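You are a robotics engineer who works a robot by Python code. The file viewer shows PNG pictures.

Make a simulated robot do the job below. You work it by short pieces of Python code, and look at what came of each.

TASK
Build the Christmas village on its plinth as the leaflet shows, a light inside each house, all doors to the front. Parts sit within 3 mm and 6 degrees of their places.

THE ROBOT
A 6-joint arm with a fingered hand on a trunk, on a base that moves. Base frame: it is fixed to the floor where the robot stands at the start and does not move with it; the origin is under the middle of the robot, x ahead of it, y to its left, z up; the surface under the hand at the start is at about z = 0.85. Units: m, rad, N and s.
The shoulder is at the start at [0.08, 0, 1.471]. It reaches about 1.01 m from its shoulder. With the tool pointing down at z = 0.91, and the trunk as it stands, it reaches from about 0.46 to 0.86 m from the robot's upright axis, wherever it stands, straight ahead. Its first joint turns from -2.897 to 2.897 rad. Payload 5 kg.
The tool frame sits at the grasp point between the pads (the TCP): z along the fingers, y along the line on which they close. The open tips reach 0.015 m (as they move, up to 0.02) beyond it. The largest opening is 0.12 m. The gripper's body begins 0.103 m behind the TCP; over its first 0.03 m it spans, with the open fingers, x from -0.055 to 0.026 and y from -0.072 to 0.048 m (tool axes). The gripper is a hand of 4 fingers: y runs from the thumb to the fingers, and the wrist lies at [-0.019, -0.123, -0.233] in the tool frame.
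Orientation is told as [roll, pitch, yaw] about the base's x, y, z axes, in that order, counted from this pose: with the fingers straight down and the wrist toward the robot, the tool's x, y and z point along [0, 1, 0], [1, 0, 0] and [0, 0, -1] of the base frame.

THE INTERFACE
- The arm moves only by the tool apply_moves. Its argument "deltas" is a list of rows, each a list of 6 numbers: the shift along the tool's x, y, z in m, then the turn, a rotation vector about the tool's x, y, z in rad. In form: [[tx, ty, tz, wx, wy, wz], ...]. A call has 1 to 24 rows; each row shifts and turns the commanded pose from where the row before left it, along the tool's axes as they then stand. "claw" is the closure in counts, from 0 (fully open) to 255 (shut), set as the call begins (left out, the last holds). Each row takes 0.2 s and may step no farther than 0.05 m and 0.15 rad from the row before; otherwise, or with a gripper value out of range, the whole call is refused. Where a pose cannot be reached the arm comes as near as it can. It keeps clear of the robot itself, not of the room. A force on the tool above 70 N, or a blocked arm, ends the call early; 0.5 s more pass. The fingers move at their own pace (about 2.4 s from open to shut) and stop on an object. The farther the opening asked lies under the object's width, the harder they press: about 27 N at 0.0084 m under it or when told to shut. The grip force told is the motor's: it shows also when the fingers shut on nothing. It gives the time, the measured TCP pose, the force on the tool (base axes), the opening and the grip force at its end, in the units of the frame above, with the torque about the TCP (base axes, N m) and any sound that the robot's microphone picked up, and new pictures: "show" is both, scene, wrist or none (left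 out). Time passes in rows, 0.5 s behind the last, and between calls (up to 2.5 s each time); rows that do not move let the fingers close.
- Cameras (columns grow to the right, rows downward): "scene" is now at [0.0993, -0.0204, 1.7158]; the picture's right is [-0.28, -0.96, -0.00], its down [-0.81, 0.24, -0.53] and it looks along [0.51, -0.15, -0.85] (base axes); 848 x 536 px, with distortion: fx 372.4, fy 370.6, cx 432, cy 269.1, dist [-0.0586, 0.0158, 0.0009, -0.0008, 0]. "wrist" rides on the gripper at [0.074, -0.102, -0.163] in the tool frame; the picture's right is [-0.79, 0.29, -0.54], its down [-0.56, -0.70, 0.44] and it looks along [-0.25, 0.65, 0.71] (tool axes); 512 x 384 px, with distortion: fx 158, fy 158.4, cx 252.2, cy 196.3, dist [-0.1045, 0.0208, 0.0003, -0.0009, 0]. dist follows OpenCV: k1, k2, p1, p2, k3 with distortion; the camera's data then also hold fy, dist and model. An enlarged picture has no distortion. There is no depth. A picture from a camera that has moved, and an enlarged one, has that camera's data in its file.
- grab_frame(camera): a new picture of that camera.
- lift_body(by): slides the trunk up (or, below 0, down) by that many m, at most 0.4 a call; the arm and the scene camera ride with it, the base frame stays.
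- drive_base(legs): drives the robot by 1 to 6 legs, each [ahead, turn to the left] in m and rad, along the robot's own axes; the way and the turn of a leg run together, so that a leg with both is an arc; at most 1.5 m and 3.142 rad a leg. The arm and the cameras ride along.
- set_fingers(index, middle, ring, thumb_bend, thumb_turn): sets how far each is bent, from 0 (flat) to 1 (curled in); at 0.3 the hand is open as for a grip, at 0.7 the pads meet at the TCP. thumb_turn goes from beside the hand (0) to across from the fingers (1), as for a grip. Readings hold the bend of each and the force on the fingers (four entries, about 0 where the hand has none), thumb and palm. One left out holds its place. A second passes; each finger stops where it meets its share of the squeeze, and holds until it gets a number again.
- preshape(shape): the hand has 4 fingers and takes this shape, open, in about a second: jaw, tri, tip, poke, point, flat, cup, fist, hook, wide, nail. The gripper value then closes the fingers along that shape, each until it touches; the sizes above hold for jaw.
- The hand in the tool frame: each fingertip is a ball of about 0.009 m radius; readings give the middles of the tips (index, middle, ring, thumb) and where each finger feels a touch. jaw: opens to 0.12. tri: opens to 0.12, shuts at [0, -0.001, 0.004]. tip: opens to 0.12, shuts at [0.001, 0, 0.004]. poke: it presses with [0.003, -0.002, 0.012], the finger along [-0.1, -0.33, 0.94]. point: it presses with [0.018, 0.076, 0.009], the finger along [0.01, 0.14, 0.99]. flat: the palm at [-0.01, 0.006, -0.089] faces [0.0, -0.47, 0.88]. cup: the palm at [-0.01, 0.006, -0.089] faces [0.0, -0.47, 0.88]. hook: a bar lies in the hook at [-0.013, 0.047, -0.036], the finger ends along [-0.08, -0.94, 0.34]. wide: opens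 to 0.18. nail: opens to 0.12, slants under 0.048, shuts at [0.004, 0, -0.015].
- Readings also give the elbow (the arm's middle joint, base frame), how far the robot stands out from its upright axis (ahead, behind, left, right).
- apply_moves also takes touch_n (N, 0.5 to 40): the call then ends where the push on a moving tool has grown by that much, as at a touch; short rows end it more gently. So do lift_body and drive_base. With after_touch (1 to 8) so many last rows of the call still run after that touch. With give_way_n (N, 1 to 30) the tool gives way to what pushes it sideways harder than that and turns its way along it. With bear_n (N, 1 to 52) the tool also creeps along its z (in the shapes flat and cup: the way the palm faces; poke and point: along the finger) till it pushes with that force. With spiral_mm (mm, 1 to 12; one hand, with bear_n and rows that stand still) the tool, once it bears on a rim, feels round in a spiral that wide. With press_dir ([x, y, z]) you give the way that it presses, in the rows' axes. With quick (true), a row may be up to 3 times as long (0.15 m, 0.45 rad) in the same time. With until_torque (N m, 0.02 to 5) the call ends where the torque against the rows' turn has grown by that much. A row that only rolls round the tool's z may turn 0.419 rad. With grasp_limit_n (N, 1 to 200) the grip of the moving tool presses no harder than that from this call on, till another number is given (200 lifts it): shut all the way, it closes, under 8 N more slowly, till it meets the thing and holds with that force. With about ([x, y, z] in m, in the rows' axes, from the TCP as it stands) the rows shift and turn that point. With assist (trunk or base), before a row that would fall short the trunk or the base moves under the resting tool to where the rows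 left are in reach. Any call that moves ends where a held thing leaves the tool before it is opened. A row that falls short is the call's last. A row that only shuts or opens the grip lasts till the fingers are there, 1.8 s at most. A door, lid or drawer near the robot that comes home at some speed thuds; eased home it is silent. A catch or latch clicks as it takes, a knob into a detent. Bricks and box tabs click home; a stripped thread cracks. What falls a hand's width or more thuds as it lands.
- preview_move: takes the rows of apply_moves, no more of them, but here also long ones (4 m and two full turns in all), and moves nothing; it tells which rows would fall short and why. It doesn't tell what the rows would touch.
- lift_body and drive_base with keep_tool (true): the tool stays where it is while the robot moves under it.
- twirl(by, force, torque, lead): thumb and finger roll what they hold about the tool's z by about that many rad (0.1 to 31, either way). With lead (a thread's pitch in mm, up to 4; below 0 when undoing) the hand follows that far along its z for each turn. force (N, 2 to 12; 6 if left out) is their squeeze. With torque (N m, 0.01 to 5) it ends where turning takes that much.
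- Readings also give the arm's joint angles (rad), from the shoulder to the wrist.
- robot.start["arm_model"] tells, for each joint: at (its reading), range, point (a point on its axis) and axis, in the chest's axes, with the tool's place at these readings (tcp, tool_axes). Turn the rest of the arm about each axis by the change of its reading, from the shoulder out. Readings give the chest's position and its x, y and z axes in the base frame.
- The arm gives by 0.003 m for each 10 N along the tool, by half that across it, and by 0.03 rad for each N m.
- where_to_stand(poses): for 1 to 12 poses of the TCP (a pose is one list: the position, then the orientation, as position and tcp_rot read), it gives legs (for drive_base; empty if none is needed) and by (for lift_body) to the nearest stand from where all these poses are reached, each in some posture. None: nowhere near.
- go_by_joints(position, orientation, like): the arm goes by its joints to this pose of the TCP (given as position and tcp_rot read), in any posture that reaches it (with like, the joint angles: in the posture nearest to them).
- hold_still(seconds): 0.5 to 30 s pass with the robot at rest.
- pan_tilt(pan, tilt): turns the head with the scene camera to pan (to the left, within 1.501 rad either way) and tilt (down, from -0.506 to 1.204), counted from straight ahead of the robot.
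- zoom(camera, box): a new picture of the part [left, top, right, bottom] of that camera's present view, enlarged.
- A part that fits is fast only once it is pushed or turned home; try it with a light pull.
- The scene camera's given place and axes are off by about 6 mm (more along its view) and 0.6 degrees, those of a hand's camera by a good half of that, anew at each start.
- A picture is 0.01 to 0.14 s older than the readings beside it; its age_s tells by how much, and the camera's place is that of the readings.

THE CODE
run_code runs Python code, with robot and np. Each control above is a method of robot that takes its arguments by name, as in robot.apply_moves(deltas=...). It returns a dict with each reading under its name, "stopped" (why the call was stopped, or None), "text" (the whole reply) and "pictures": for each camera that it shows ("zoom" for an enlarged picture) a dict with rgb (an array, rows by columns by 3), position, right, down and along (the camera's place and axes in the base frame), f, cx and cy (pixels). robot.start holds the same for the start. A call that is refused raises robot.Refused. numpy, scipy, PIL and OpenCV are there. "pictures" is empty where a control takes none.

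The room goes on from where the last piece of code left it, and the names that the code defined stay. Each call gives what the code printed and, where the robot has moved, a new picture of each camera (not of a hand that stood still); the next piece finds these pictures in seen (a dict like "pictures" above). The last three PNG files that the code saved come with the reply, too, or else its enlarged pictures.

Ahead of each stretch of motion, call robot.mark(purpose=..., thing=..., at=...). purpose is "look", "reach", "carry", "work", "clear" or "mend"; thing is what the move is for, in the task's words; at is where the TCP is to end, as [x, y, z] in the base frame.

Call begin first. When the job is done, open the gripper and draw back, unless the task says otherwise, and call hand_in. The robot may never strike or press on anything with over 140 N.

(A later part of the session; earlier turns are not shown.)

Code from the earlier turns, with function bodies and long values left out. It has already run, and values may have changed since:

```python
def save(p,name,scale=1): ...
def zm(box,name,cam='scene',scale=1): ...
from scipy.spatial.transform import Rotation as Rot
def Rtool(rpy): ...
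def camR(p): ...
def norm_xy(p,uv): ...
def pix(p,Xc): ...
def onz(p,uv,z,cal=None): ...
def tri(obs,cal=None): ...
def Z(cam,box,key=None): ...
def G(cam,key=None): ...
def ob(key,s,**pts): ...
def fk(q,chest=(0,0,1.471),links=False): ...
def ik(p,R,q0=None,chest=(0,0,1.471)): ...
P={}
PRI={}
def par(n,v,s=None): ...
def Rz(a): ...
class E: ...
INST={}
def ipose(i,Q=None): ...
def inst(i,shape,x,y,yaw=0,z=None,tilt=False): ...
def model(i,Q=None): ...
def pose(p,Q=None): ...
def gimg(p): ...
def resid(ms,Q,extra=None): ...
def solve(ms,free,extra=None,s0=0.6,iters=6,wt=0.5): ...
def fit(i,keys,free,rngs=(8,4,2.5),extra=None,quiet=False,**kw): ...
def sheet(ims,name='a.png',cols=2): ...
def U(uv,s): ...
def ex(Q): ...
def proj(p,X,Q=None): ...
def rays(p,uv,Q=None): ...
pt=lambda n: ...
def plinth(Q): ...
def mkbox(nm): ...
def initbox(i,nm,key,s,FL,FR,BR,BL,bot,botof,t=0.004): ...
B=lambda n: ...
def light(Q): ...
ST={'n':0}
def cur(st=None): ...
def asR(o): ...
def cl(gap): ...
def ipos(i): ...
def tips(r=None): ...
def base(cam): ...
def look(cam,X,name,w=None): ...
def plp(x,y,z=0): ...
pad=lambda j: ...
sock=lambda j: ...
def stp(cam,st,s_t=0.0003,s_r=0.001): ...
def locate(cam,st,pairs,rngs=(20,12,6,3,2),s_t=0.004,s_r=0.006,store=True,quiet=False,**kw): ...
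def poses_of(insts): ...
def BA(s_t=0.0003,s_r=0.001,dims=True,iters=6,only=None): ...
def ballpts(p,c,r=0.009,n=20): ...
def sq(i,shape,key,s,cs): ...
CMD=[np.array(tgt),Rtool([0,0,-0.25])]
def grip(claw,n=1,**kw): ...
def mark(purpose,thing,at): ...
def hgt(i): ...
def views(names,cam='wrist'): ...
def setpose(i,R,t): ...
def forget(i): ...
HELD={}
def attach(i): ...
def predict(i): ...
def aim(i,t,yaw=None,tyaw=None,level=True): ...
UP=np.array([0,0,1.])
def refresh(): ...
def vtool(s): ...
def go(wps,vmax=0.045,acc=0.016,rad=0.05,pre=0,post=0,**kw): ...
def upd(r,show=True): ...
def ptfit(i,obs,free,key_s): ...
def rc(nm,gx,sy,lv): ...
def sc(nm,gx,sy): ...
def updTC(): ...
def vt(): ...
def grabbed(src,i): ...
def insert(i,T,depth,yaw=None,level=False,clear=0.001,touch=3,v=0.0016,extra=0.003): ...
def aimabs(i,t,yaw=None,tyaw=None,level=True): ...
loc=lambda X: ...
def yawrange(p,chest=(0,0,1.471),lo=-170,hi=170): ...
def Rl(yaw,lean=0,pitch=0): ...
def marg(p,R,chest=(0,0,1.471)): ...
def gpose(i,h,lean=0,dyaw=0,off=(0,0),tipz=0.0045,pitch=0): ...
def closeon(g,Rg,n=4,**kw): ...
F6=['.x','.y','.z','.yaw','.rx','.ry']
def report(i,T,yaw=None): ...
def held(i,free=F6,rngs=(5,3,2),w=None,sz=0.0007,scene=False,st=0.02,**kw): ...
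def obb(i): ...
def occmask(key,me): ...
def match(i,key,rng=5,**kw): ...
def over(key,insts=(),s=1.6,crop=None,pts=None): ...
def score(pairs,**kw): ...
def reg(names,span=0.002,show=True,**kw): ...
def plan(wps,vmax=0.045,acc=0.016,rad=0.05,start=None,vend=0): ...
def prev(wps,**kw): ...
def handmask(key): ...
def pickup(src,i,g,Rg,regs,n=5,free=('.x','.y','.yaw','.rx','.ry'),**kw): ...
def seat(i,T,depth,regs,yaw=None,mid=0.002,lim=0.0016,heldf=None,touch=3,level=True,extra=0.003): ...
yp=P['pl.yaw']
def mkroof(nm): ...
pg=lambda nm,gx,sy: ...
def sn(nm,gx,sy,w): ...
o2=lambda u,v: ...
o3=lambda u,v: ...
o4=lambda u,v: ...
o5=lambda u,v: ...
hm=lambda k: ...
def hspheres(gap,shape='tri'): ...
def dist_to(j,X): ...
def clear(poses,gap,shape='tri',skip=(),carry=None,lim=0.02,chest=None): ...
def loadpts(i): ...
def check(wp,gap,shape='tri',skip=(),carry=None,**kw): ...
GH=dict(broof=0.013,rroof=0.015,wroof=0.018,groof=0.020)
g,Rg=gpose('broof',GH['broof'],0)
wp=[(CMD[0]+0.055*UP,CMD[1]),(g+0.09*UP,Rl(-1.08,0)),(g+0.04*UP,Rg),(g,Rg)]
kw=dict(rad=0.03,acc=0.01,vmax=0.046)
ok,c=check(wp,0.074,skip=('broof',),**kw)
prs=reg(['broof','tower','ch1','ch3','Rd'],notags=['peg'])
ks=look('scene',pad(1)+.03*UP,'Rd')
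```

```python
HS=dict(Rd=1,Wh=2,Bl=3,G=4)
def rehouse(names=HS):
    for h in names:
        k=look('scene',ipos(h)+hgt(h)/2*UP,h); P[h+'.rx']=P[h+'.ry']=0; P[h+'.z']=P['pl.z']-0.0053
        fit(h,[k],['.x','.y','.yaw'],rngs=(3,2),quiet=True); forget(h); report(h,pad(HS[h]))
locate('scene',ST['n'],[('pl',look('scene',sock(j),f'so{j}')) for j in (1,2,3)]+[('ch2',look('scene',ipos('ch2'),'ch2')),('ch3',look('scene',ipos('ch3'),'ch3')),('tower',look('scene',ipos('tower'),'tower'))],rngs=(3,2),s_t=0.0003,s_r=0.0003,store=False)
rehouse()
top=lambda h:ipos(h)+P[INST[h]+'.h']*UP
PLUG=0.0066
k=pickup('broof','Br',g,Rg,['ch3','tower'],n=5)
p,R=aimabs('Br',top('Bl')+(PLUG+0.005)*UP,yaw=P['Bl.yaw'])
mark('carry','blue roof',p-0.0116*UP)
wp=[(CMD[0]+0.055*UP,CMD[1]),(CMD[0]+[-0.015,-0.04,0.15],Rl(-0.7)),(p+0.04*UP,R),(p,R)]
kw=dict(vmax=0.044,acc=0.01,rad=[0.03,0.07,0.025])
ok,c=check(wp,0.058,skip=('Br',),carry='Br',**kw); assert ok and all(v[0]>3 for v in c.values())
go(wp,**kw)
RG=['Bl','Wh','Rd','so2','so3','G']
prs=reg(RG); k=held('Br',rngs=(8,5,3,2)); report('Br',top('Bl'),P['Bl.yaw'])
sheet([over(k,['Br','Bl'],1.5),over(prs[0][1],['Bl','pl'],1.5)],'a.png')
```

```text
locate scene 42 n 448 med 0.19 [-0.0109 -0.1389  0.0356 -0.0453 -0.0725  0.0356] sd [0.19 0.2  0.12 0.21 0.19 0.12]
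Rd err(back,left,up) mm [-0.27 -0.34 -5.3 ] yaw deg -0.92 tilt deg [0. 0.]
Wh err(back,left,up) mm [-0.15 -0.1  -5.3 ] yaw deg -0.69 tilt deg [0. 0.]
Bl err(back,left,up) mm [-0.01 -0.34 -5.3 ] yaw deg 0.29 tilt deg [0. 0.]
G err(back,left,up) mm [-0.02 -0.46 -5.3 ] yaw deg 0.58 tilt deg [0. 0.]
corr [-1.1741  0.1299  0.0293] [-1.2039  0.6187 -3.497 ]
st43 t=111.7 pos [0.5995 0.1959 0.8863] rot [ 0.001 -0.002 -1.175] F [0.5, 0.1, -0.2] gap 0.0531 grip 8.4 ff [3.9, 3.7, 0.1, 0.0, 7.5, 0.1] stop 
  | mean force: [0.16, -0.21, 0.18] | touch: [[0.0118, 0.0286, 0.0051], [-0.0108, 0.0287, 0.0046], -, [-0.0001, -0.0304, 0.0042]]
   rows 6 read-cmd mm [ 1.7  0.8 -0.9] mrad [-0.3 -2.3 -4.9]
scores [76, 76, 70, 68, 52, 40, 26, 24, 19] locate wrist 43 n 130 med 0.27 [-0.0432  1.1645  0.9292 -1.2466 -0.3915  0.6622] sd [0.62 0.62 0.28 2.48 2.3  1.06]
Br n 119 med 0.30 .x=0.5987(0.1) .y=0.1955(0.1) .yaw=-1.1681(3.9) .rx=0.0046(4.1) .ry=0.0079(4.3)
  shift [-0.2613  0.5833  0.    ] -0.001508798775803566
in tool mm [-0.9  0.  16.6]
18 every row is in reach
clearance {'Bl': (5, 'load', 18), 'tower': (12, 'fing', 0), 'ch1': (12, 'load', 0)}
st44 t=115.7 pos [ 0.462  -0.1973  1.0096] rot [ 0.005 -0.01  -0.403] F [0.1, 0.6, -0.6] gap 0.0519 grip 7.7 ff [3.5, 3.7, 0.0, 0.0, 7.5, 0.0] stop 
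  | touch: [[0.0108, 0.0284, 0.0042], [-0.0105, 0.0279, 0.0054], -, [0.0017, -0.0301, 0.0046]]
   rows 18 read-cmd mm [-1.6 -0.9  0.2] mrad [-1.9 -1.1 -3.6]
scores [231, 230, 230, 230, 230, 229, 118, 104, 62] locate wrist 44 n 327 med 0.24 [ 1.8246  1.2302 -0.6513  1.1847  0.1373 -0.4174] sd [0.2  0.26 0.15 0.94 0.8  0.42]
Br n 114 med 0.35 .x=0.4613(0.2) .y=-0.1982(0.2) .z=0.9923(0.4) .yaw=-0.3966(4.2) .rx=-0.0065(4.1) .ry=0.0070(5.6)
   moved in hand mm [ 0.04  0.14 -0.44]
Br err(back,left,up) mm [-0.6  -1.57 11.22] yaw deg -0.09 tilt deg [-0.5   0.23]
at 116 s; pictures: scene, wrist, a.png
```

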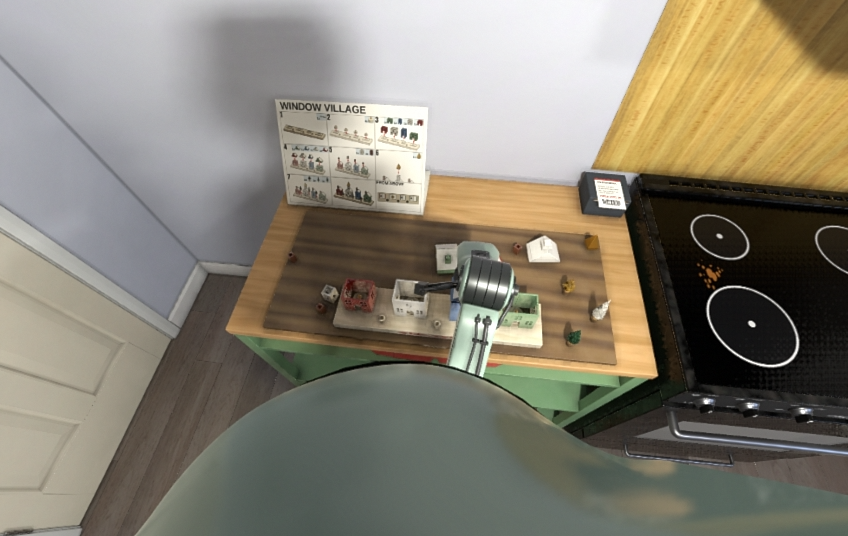

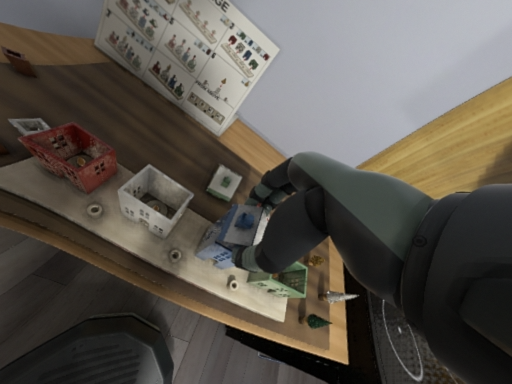

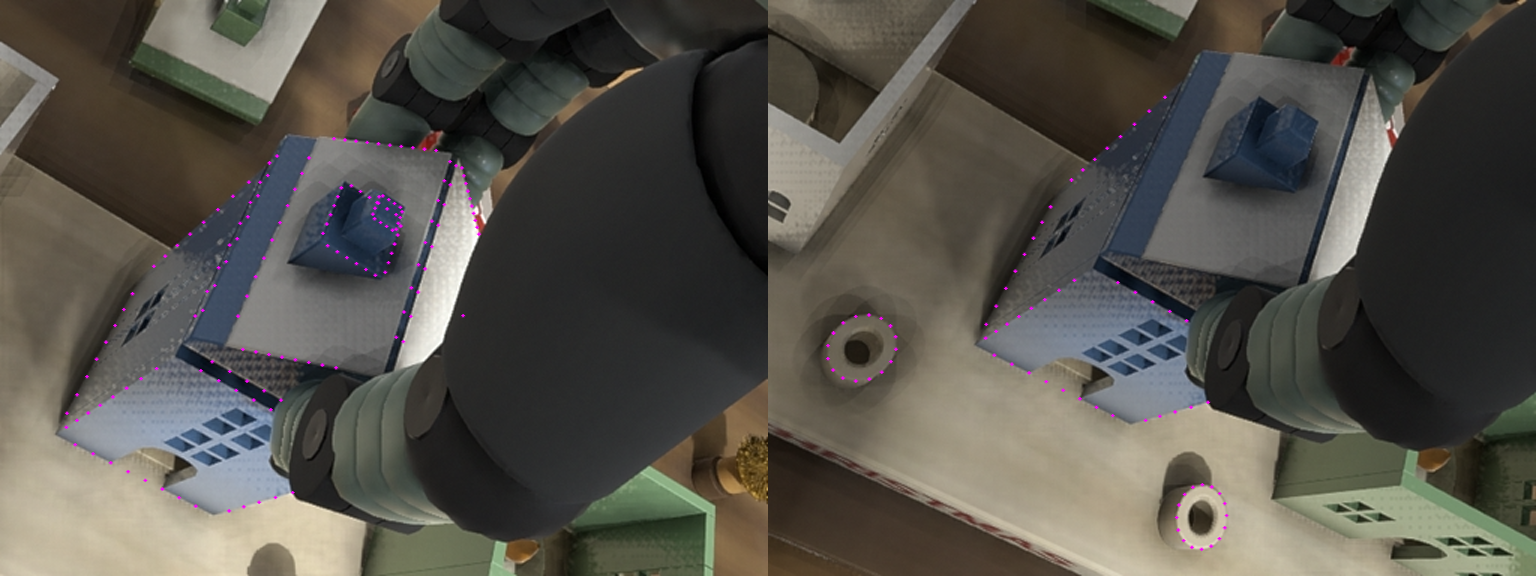

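```python
def seat(i,T,depth,regs,yaw=None,mid=0.002,lim=0.0016,heldf=None,touch=3,level=True,extra=0.003,gain=0.8,thr=0.0012,v=0.0016):
    heldf=heldf or (lambda: held(i)); attach(i)
    e=ipos(i)-T; H=np.array([1,1,0.])
    if np.hypot(*e[:2])>thr or (level and np.hypot(P[i+'.rx'],P[i+'.ry'])>0.012):
        p,R=aim(i,T+mid*UP+(1-gain)*e*H,yaw=yaw,level=level); go([(p,R)],vmax=0.0025,acc=0.002)
        reg(regs); k=heldf(); report(i,T,yaw); attach(i); e=ipos(i)-T
        if np.hypot(*e[:2])>lim: print('too far off; not inserting'); return k
    r=insert(i,T+0.1*e*H,depth,clear=min(0.001,max(e[2],0.0003)),yaw=yaw,touch=touch,extra=extra,v=v)
    reg(regs); k=heldf(); report(i,T,yaw); return k
k=seat('Br',top('Bl')+PLUG*UP,PLUG,RG,yaw=P['Bl.yaw'])
sheet([over(k,['Br','Bl'],1.5)],'a.png')
```

```text
in tool mm [-1.2 -0.5 17.3]
st45 t=116.5 pos [ 0.4644 -0.1961  1.0059] rot [ 0.014 -0.015 -0.393] F [-0.3, 0.0, 0.0] gap 0.0519 grip 8.1 ff [3.6, 3.8, 0.1, 0.1, 7.3, 0.1] stop 
  | touch: [[0.0111, 0.0281, 0.0048], [-0.0111, 0.0276, 0.0045], -, [0.001, -0.029, 0.0042]]
   rows 3 read-cmd mm [-0.  -0.6 -0.9] mrad [-2.1 -2.1  4.9]
scores [229, 229, 229, 229, 229, 229, 229, 229, 196] locate wrist 45 n 332 med 0.24 [-0.2495  0.3857  0.1083  1.4355 -0.0517 -0.8709] sd [0.19 0.26 0.14 0.94 0.78 0.41]
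Br n 114 med 0.30 .x=0.4629(0.3) .y=-0.1961(0.2) .z=0.9895(0.3) .yaw=-0.3879(4.1) .rx=0.0006(4.1) .ry=-0.0070(5.4)
   moved in hand mm [0.05 0.12 0.  ]
Br err(back,left,up) mm [0.11 1.   1.77] yaw deg 0.41 tilt deg [ 0.18 -0.36]
in tool mm [-0.8 -1.6 16.4]
st46 t=119.0 pos [ 0.4634 -0.1955  0.998 ] rot [ 0.012 -0.014 -0.402] F [0.3, 0.2, 0.1] gap 0.0517 grip 8.2 ff [3.8, 4.2, 0.0, 0.1, 7.7, 0.0] stop stopped in row 9: the force on the tool changed by as much as was asked
  | touch: [[0.0105, 0.0277, 0.0052], [-0.0115, 0.0274, 0.0052], -, [0.0002, -0.03, 0.0039]]
   rows 9 read-cmd mm [-0.6  0.8  0. ] mrad [-3.5 -0.4  3. ]
scores [221, 219, 218, 218, 218, 218, 218, 218, 76] locate wrist 46 n 329 med 0.23 [-0.5962  0.5558  0.2198 -0.0469  0.0678  0.9923] sd [0.18 0.25 0.13 0.94 0.75 0.4 ]
Br n 116 med 0.29 .x=0.4631(0.2) .y=-0.1965(0.2) .z=0.9811(0.3) .yaw=-0.3956(4.0) .rx=0.0009(4.0) .ry=-0.0012(5.4)
   moved in hand mm [-0.06 -0.12 -0.02]
Br err(back,left,up) mm [ 0.42  0.61 -6.54] yaw deg -0.03 tilt deg [ 0.07 -0.04]
at 119 s; pictures: scene, wrist, a.png
```

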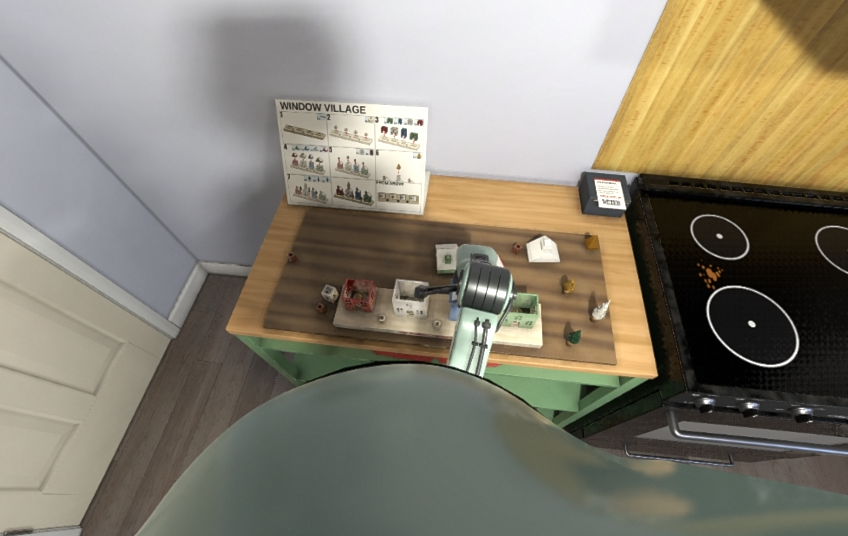

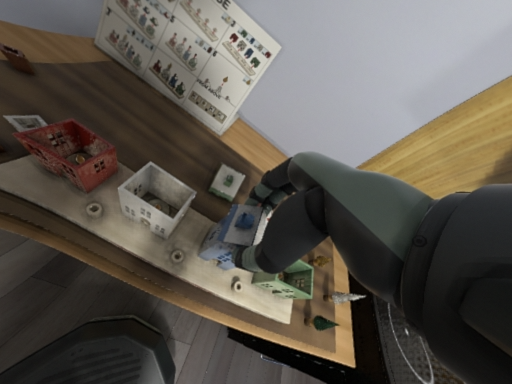

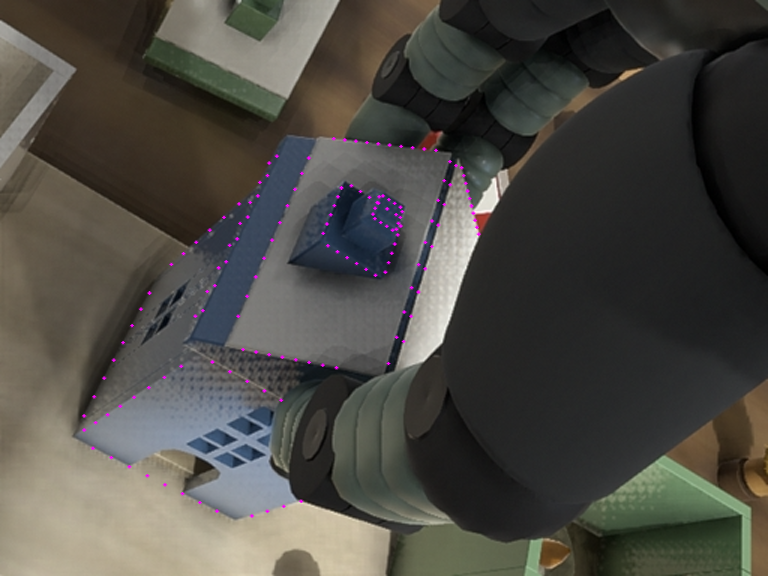

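```python
del HELD['Br']
def reach(src,g,Rg,thing,gap,regs,up=0.07,over_=0.10,shape='tri',mids=None,rad=0.035,acc=0.011,minc=2,skip=(),**kw2):
    mark('reach',thing,g)
    wp=[(CMD[0]+up*UP,CMD[1])]+(mids or [])+[(g+over_*UP,Rg),(g,Rg)]; kw=dict(rad=rad,acc=acc,vmax=0.046)
    ok,c=check(wp,gap,shape,skip=(src,)+tuple(skip),**kw); assert ok and all(v[0]>minc for v in c.values())
    go(wp,pre=1,claw=cl(gap),**kw,**kw2)
    prs=reg([src]+regs); d=g-vt()[0]; print('g-vt',d*1000,Rot.from_matrix(Rg@vt()[1].T).as_rotvec()*1000); return prs,d
g,Rg=gpose('groof',GH['groof'],12)
prs,d=reach('groof',g,Rg,'green roof',0.074,['Wh','Rd','ch3','tower'],up=0.075,over_=0.15,rad=[0.025,0.07])
sheet([over(prs[0][1],['groof'],1.4)],'a.png')
```

```text
21 every row is in reach
clearance {'Bl': (11, 'thumb', 0), 'rroof': (14, 'thumb', 21), 'Br': (6, 'thumb', 2)}
st47 t=124.8 pos [ 0.6293 -0.2132  0.8937] rot [-0.211 -0.001  1.335] F [0.5, -0.3, 0.3] gap 0.0745 grip 0.1 ff [0.0, 0.0, 0.0, 0.0, 0.0, 0.0] stop 
   rows 22 read-cmd mm [ 1.  -0.8 -0.8] mrad [ 0.6 -1.8 -1.7]
scores [254, 254, 254, 254, 253, 253, 252, 204, 200] locate wrist 47 n 400 med 0.34 [ 0.5265  0.027  -0.0985  0.5343 -0.1983  1.8527] sd [0.1  0.12 0.12 0.43 0.45 0.49]
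g-vt [-2.0347  1.0411  0.8555] [-0.4986  1.458   1.9699]
at 125 s; pictures: scene, wrist, a.png
```

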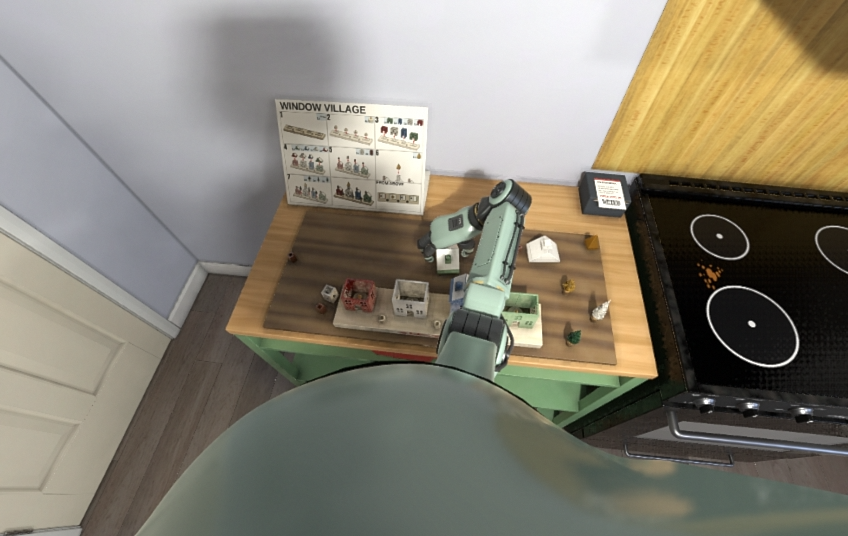

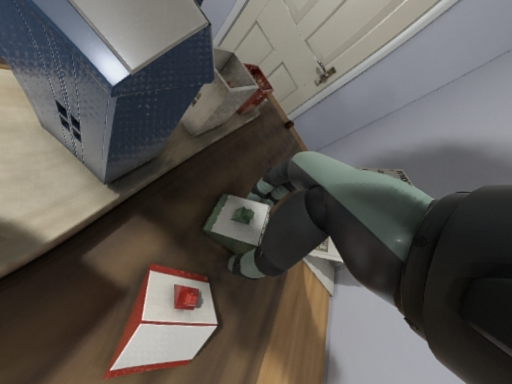

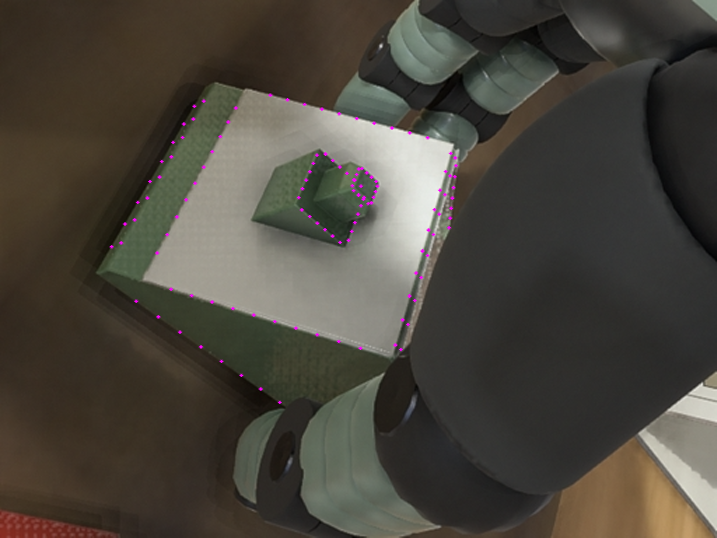

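```python
k=pickup('groof','Gr',g,Rg,['Wh','Rd','ch3','rroof'],n=5)
def carry(i,T,yaw,thing,gap,drop,up=0.13,over_=0.04,mids=None,shape='tri',rad=0.03,minc=3,skip=(),tyaw=None,level=True):
    p,R=aimabs(i,T,yaw=yaw,tyaw=tyaw,level=level); mark('carry',thing,p-drop*UP)
    wp=[(CMD[0]+up*UP,CMD[1])]+(mids(p,R) if mids else [])+[(p+over_*UP,R),(p,R)]; kw=dict(vmax=0.045,acc=0.01,rad=rad)
    ok,c=check(wp,gap,shape,skip=(i,)+tuple(skip),carry=i,**kw); assert ok and all(v[0]>=minc for v in c.values())
    return go(wp,**kw)
carry('Gr',top('G')+(PLUG+0.005)*UP,P['G.yaw'],'green roof',0.058,0.0116,up=0.125,over_=0.045,mids=lambda p,R:[(np.array([0.54,-0.30,1.035]),Rl(0.35,12))],rad=[0.04,0.06,0.025])
RG=['G','Bl','Wh','so2','so3','ch2','rroof']
prs=reg(RG); k=held('Gr',rngs=(8,5,3,2)); report('Gr',top('G')+PLUG*UP,P['G.yaw'])
sheet([over(k,['Gr','G'],1.4),over(prs[1][1],['Bl','Br'],1.4)],'a.png')
```

```text
corr [-2.0347  1.0411  0.8555] [-0.4986  1.458   1.9699]
st48 t=126.4 pos [ 0.6266 -0.2135  0.8947] rot [-0.212 -0.001  1.335] F [0.5, -0.2, 1.2] gap 0.0518 grip 8.1 ff [3.5, 4.1, 0.0, 0.0, 7.3, 0.0] stop 
  | mean force: [-0.15, 0.23, 0.19] | touch: [[0.0105, 0.0272, 0.0059], [-0.011, 0.0269, 0.0049], -, [-0.0001, -0.031, 0.0048]]
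   rows 6 read-cmd mm [ 0.3 -2.2 -0.6] mrad [ 0.9 -4.2 -3.6]
scores [268, 268, 268, 268, 248, 234, 229, 163, 88] locate wrist 48 n 402 med 0.30 [ 0.8113  0.0656 -0.0804  1.6593  1.2263  2.6248] sd [0.09 0.12 0.05 0.4  0.45 0.44]
Gr n 98 med 0.27 .x=0.6285(0.2) .y=-0.2145(0.2) .yaw=1.3315(4.1) .rx=-0.0000(4.3) .ry=0.0078(3.9)
  shift [-0.7437 -1.8982  0.    ] -0.0051984765603920735
in tool mm [ 3.1 -0.5 24.5]
21 every row is in reach
clearance {'G': (5, 'load', 21)}
st49 t=130.9 pos [ 0.4151 -0.3122  0.9899] rot [-0.216 -0.001 -0.384] F [0.5, -0.9, -0.7] gap 0.0518 grip 8.2 ff [3.7, 4.0, 0.1, 0.0, 7.8, 0.0] stop 
  | touch: [[0.0119, 0.0272, 0.0059], [-0.0115, 0.0265, 0.0045], -, [0.0007, -0.0313, 0.0038]]
   rows 21 read-cmd mm [ 0.1  1.  -1.2] mrad [2.7 0.1 2.5]
scores [276, 276, 276, 276, 276, 276, 232, 191, 119] locate wrist 49 n 400 med 0.27 [-0.4168  0.2099 -0.3793  0.731  -1.1247 -1.3351] sd [0.16 0.25 0.08 0.66 0.51 0.81]
Gr n 103 med 0.34 .x=0.4129(0.2) .y=-0.3130(0.2) .z=0.9658(0.3) .yaw=-0.3886(4.6) .rx=-0.0014(5.3) .ry=0.0016(4.5)
   moved in hand mm [-0.43 -0.02  0.22]
Gr err(back,left,up) mm [-0.43  0.73  4.22] yaw deg 0.08 tilt deg [-0.11  0.05]
at 131 s; pictures: scene, wrist, a.png
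```

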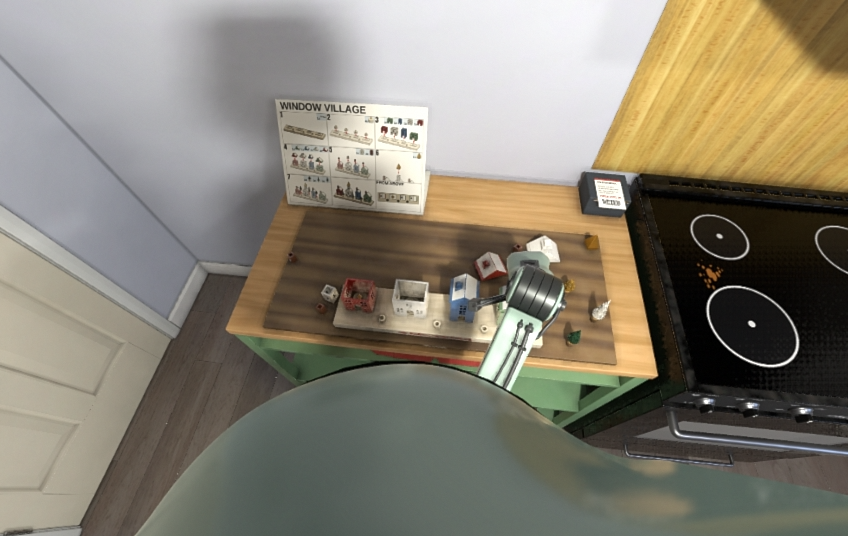

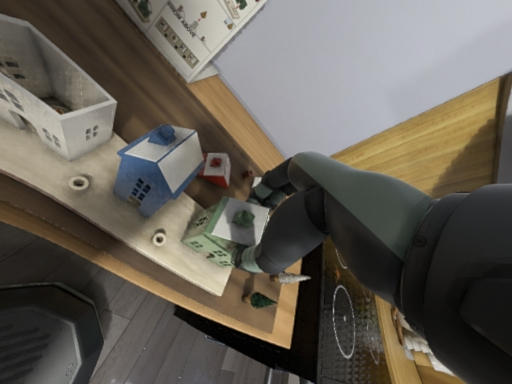

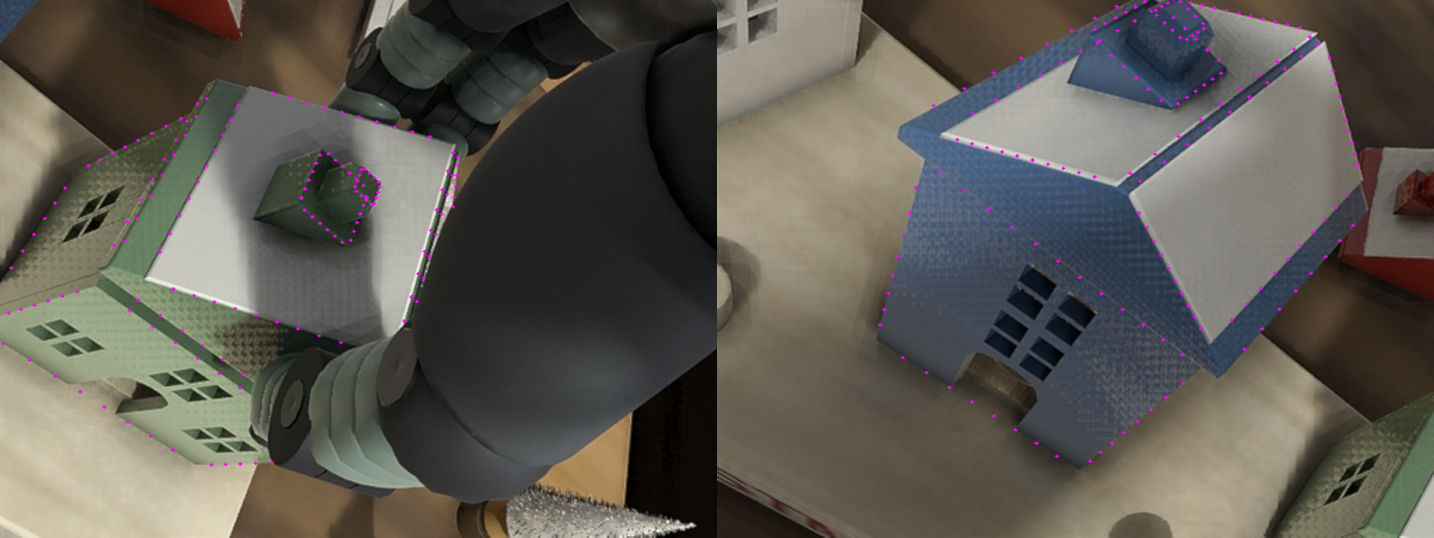

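```python
k=seat('Gr',top('G')+PLUG*UP,PLUG,RG,yaw=P['G.yaw'])
im=over(k,['Gr','G'],1.4); sheet([im],'a.png')
assert abs(ipos('Gr')[2]-top('G')[2])<0.001 and np.hypot(P['Gr.rx'],P['Gr.ry'])<0.02
del HELD['Gr']
g,Rg=gpose('wroof',GH['wroof'],12)
prs,d=reach('wroof',g,Rg,'white roof',0.074,['ch2','rroof','G'],up=0.07,over_=0.13,rad=[0.025,0.06])
sheet([im,over(prs[0][1],['wroof'],1.4)],'a.png')
```

```text
in tool mm [ 3.7 -1.8 23.9]
st50 t=133.5 pos [ 0.415  -0.3137  0.9789] rot [-0.216 -0.001 -0.384] F [0.5, 0.9, 0.7] gap 0.0518 grip 7.7 ff [3.7, 4.1, 0.1, 0.0, 7.9, 0.0] stop stopped in row 10: the force on the tool changed by as much as was asked
  | touch: [[0.0126, 0.0262, 0.0049], [-0.0114, 0.0273, 0.0051], -, [0.0013, -0.0311, 0.004]]
   rows 10 read-cmd mm [-0.1  0.3  0. ] mrad [2.7 0.1 3.9]
scores [249, 249, 249, 249, 249, 249, 248, 230, 205] locate wrist 50 n 388 med 0.27 [-0.2738  0.1498 -0.3153 -0.1838 -0.2501  2.2077] sd [0.15 0.25 0.08 0.68 0.5  0.83]
Gr n 106 med 0.30 .x=0.4133(0.2) .y=-0.3152(0.2) .z=0.9555(0.3) .yaw=-0.3873(4.2) .rx=-0.0115(4.8) .ry=-0.0003(4.5)
   moved in hand mm [ 0.25 -0.26  0.02]
Gr err(back,left,up) mm [ 0.82 -1.1  -6.01] yaw deg 0.15 tilt deg [-0.6  -0.27]
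13 every row is in reach
clearance {'Gr': (5, 'thumb', 2), 'G': (15, 'thumb', 0)}
st51 t=137.7 pos [ 0.5725 -0.4665  0.8934] rot [-0.211  0.    -0.29 ] F [-0.3, 0.9, -1.0] gap 0.0749 grip 0.0 ff [0.1, 0.0, 0.1, 0.1, 0.0, 0.0] stop 
   rows 14 read-cmd mm [0.2 2.2 1.2] mrad [-1.5  0.4  1.3]
scores [211, 210, 209, 207, 162, 110, 96, 77, 60] locate wrist 51 n 335 med 0.29 [-0.0993  0.1867 -0.4139 -0.7217  1.1488 -0.0316] sd [0.18 0.2  0.08 0.91 1.   0.96]
g-vt [-0.7159 -1.4981 -0.2871] [ 2.3286 -1.358   1.7146]
at 138 s; pictures: scene, wrist, a.png
```

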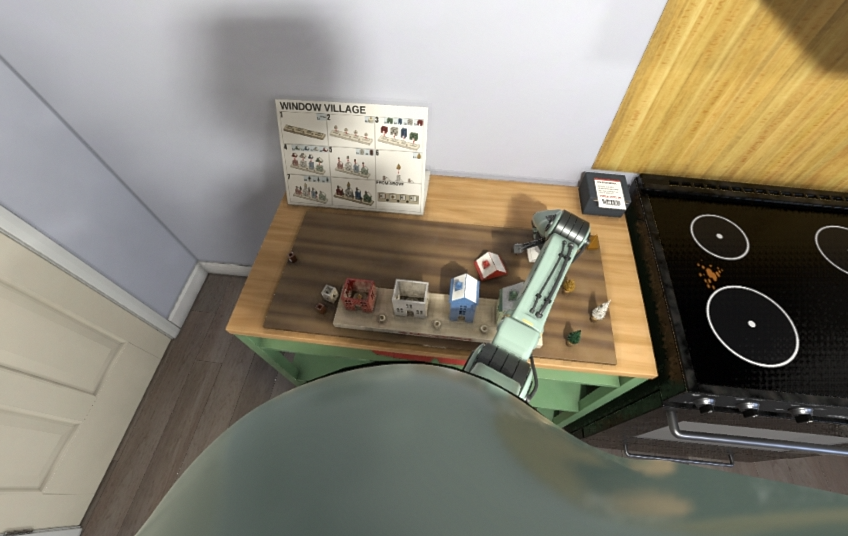

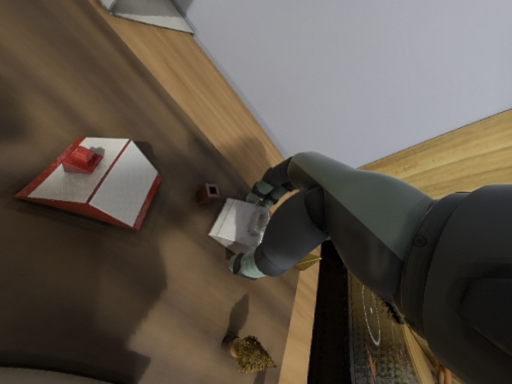

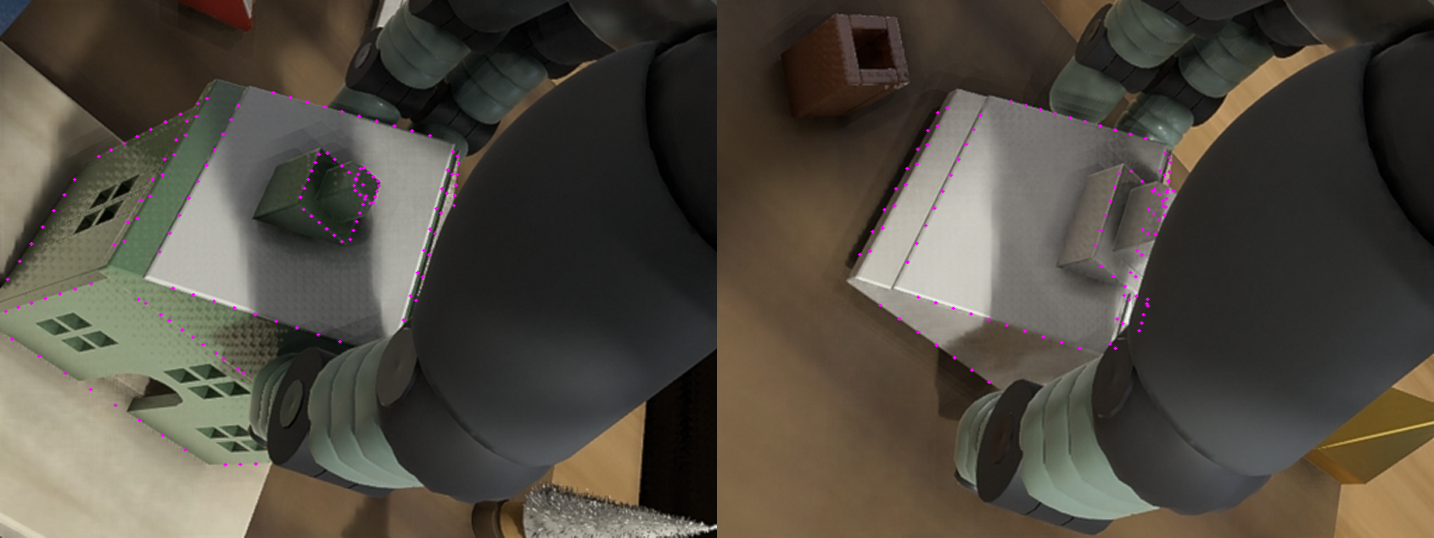

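```python
look('wrist',np.array([0.4468,-0.4765,0.895]),'tgold',w=90); look('wrist',np.array([0.559,-0.612,0.89]),'spire',w=70)
k=pickup('wroof','Wr',g,Rg,['ch2','rroof'],n=5)
carry('Wr',top('Wh')+(PLUG+0.005)*UP,P['Wh.yaw'],'white roof',0.058,0.0116,up=0.10,over_=0.045,mids=lambda p,R:[(np.array([0.60,-0.19,1.04]),R)],rad=[0.05,0.08,0.025])
RG=['Wh','Bl','Rd','so1','so2','tower']
prs=reg(RG); k=held('Wr',rngs=(8,5,3,2)); report('Wr',top('Wh')+PLUG*UP,P['Wh.yaw'])
def reroof(i,h,others=()):
    k=look('scene',ipos(i)+.01*UP,i); k2=look('scene',ipos(h)+hgt(h)/2*UP,h)
    P[i+'.rx']=P[i+'.ry']=0; P[i+'.z']=top(h)[2]; PRI[i+'.rx']=PRI[i+'.ry']=(0,0.02)
    fit(h,[k2],['.x','.y','.yaw'],rngs=(3,2),quiet=True); report(h,pad(HS[h])); forget(h)
    fit(i,[k]+list(others),F6 if others else ['.x','.y','.yaw'],rngs=(4,3,2)); report(i,top(h),P[h+'.yaw']); forget(i); return k
kg=reroof('Gr','G')
sheet([over(k,['Wr','Wh'],1.4),over(kg,['Gr','G'],1)],'a.png')
```

```text
corr [-0.7159 -1.4981 -0.2871] [ 2.3286 -1.358   1.7146]
st52 t=139.3 pos [ 0.5719 -0.4695  0.8929] rot [-0.211 -0.002 -0.29 ] F [-0.7, 0.5, 1.0] gap 0.0523 grip 8.1 ff [3.0, 4.0, 0.0, 0.0, 7.1, 0.0] stop 
  | mean force: [0.13, 0.16, -0.11] | touch: [[0.0105, 0.0271, 0.0053], [-0.0116, 0.0263, 0.005], -, [0.0, -0.0308, 0.0036]]
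   rows 6 read-cmd mm [0.3 0.7 1. ] mrad [-4.4 -0.1 -0.4]
scores [153, 153, 113, 99, 58, 46, 40, 35, 33] locate wrist 52 n 250 med 0.30 [-0.8479 -1.7758 -0.1018 -0.6696  1.4439 -2.2267] sd [0.19 0.25 0.09 1.02 1.07 1.29]
Wr n 87 med 0.27 .x=0.5709(0.2) .y=-0.4689(0.2) .yaw=-0.3018(4.0) .rx=0.0129(5.0) .ry=-0.0013(4.3)
  shift [-1.1691  0.6176  0.    ] -0.01049731521347802
in tool mm [ 5.1 -1.2 22.6]
17 every row is in reach
clearance {'Wh': (5, 'load', 17), 'Br': (17, 'load', 12)}
st53 t=143.2 pos [ 0.5129 -0.085   0.9958] rot [-0.227 -0.004 -0.4  ] F [-0.2, -0.5, 0.3] gap 0.0514 grip 8.1 ff [3.7, 4.1, 0.0, 0.1, 7.9, 0.0] stop 
  | touch: [[0.0118, 0.0263, 0.0054], [-0.0108, 0.027, 0.005], -, [-0.0013, -0.0321, 0.0036]]
   rows 17 read-cmd mm [ 1.3 -0.1 -1.4] mrad [-1.6 -0.9  2.1]
scores [230, 230, 230, 230, 108, 91, 79, 66, 33] locate wrist 53 n 323 med 0.24 [ 1.7907  1.365  -0.1458 -1.2765 -1.032   1.2599] sd [0.19 0.22 0.14 0.78 0.81 0.42]
Wr n 73 med 0.21 .x=0.5101(0.2) .y=-0.0836(0.2) .z=0.9737(0.4) .yaw=-0.3944(4.7) .rx=0.0072(6.9) .ry=-0.0093(4.8)
   moved in hand mm [-0.55  0.49  0.52]
Wr err(back,left,up) mm [-0.11  0.77  4.02] yaw deg 1.02 tilt deg [ 0.59 -0.33]
G err(back,left,up) mm [ 0.14 -0.67 -5.3 ] yaw deg 0.39 tilt deg [0. 0.]
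Gr n 155 med 0.44 .x=0.4133(0.1) .y=-0.3148(0.1) .yaw=-0.3962(2.2)
Gr err(back,left,up) mm [ 0.47 -0.61  0.  ] yaw deg -0.16 tilt deg [0. 0.]
at 143 s; pictures: scene, wrist, a.png
```

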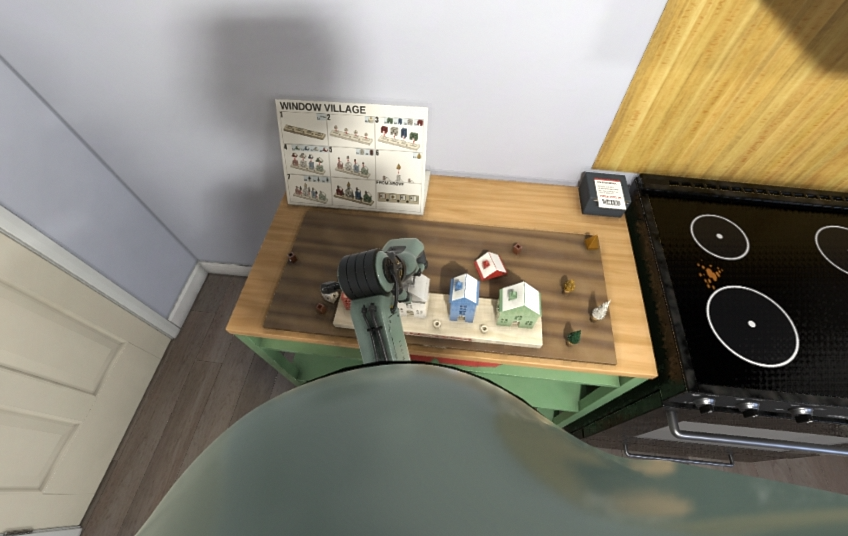

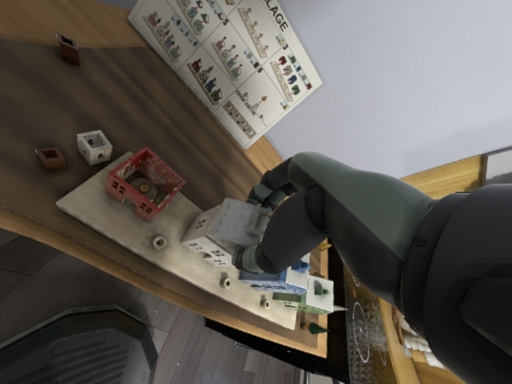

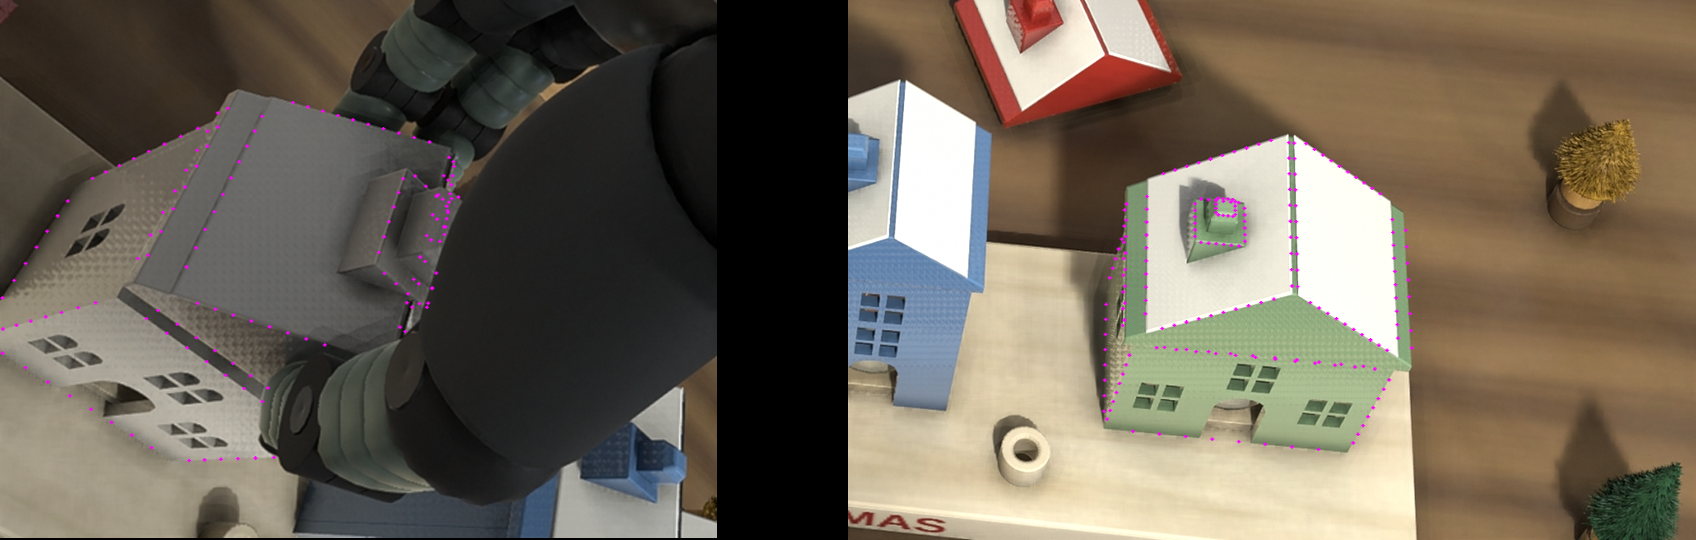

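```python
k=seat('Wr',top('Wh')+PLUG*UP,PLUG,RG,yaw=(P['Wh.yaw']+yp)/2)
im=over(k,['Wr','Wh'],1.4); sheet([im],'a.png')
assert abs(ipos('Wr')[2]-top('Wh')[2])<0.001 and np.hypot(P['Wr.rx'],P['Wr.ry'])<0.02
del HELD['Wr']
g,Rg=gpose('rroof',GH['rroof'],-3)
prs,d=reach('rroof',g,Rg,'red roof',0.074,['ch2','G','Bl'],up=0.08,over_=0.12,mids=[(np.array([0.59,-0.16,1.06]),Rl(-0.2,3))],rad=[0.025,0.06,0.06])
sheet([im,over(prs[0][1],['rroof'],1.4)],'a.png')
```

```text
in tool mm [ 5.2 -3.2 21.4]
st54 t=145.5 pos [ 0.5116 -0.0854  0.9846] rot [-0.227 -0.002 -0.411] F [-0.1, 0.7, 2.3] gap 0.0514 grip 7.8 ff [3.2, 4.6, 0.1, 0.0, 7.7, 0.1] stop 
  | touch: [[0.0122, 0.0267, 0.0051], [-0.0108, 0.0263, 0.0051], -, [0.0004, -0.0322, 0.0042]]
   rows 10 read-cmd mm [0.1 0.2 1. ] mrad [-0.8  0.9  2.9]
scores [217, 216, 216, 216, 215, 100, 73, 45, 33] locate wrist 54 n 318 med 0.26 [ 0.8971  1.4365 -0.5078 -1.629  -2.3582 -0.1688] sd [0.18 0.21 0.13 0.79 0.81 0.43]
Wr n 79 med 0.26 .x=0.5099(0.3) .y=-0.0847(0.2) .z=0.9632(0.4) .yaw=-0.4172(5.1) .rx=0.0081(6.3) .ry=-0.0096(4.9)
   moved in hand mm [ 0.48  0.16 -0.31]
Wr err(back,left,up) mm [ 0.12 -0.29 -6.53] yaw deg -0.64 tilt deg [ 0.64 -0.32]
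14 every row is in reach
clearance {'Wh': (13, 'thumb', 0), 'Wr': (4, 'thumb', 0)}
st55 t=149.9 pos [ 0.5664 -0.313   0.8891] rot [ 0.051 -0.002 -0.002] F [0.4, 0.4, 0.2] gap 0.0752 grip 0.1 ff [0.1, 0.0, 0.1, 0.0, 0.0, 0.0] stop 
   rows 15 read-cmd mm [-0.6  1.7 -0. ] mrad [-1.4 -2.  -3.6]
scores [98, 98, 98, 97, 97, 97, 61, 60, 30] locate wrist 55 n 126 med 0.21 [-0.2208  0.5754 -0.3776 -0.1263 -2.0642 -0.7359] sd [0.44 0.43 0.35 2.07 2.1  1.71]
g-vt [ 0.1846 -1.2297 -0.5955] [ 1.08   -0.4933  2.6292]
at 150 s; pictures: scene, wrist, a.png
```

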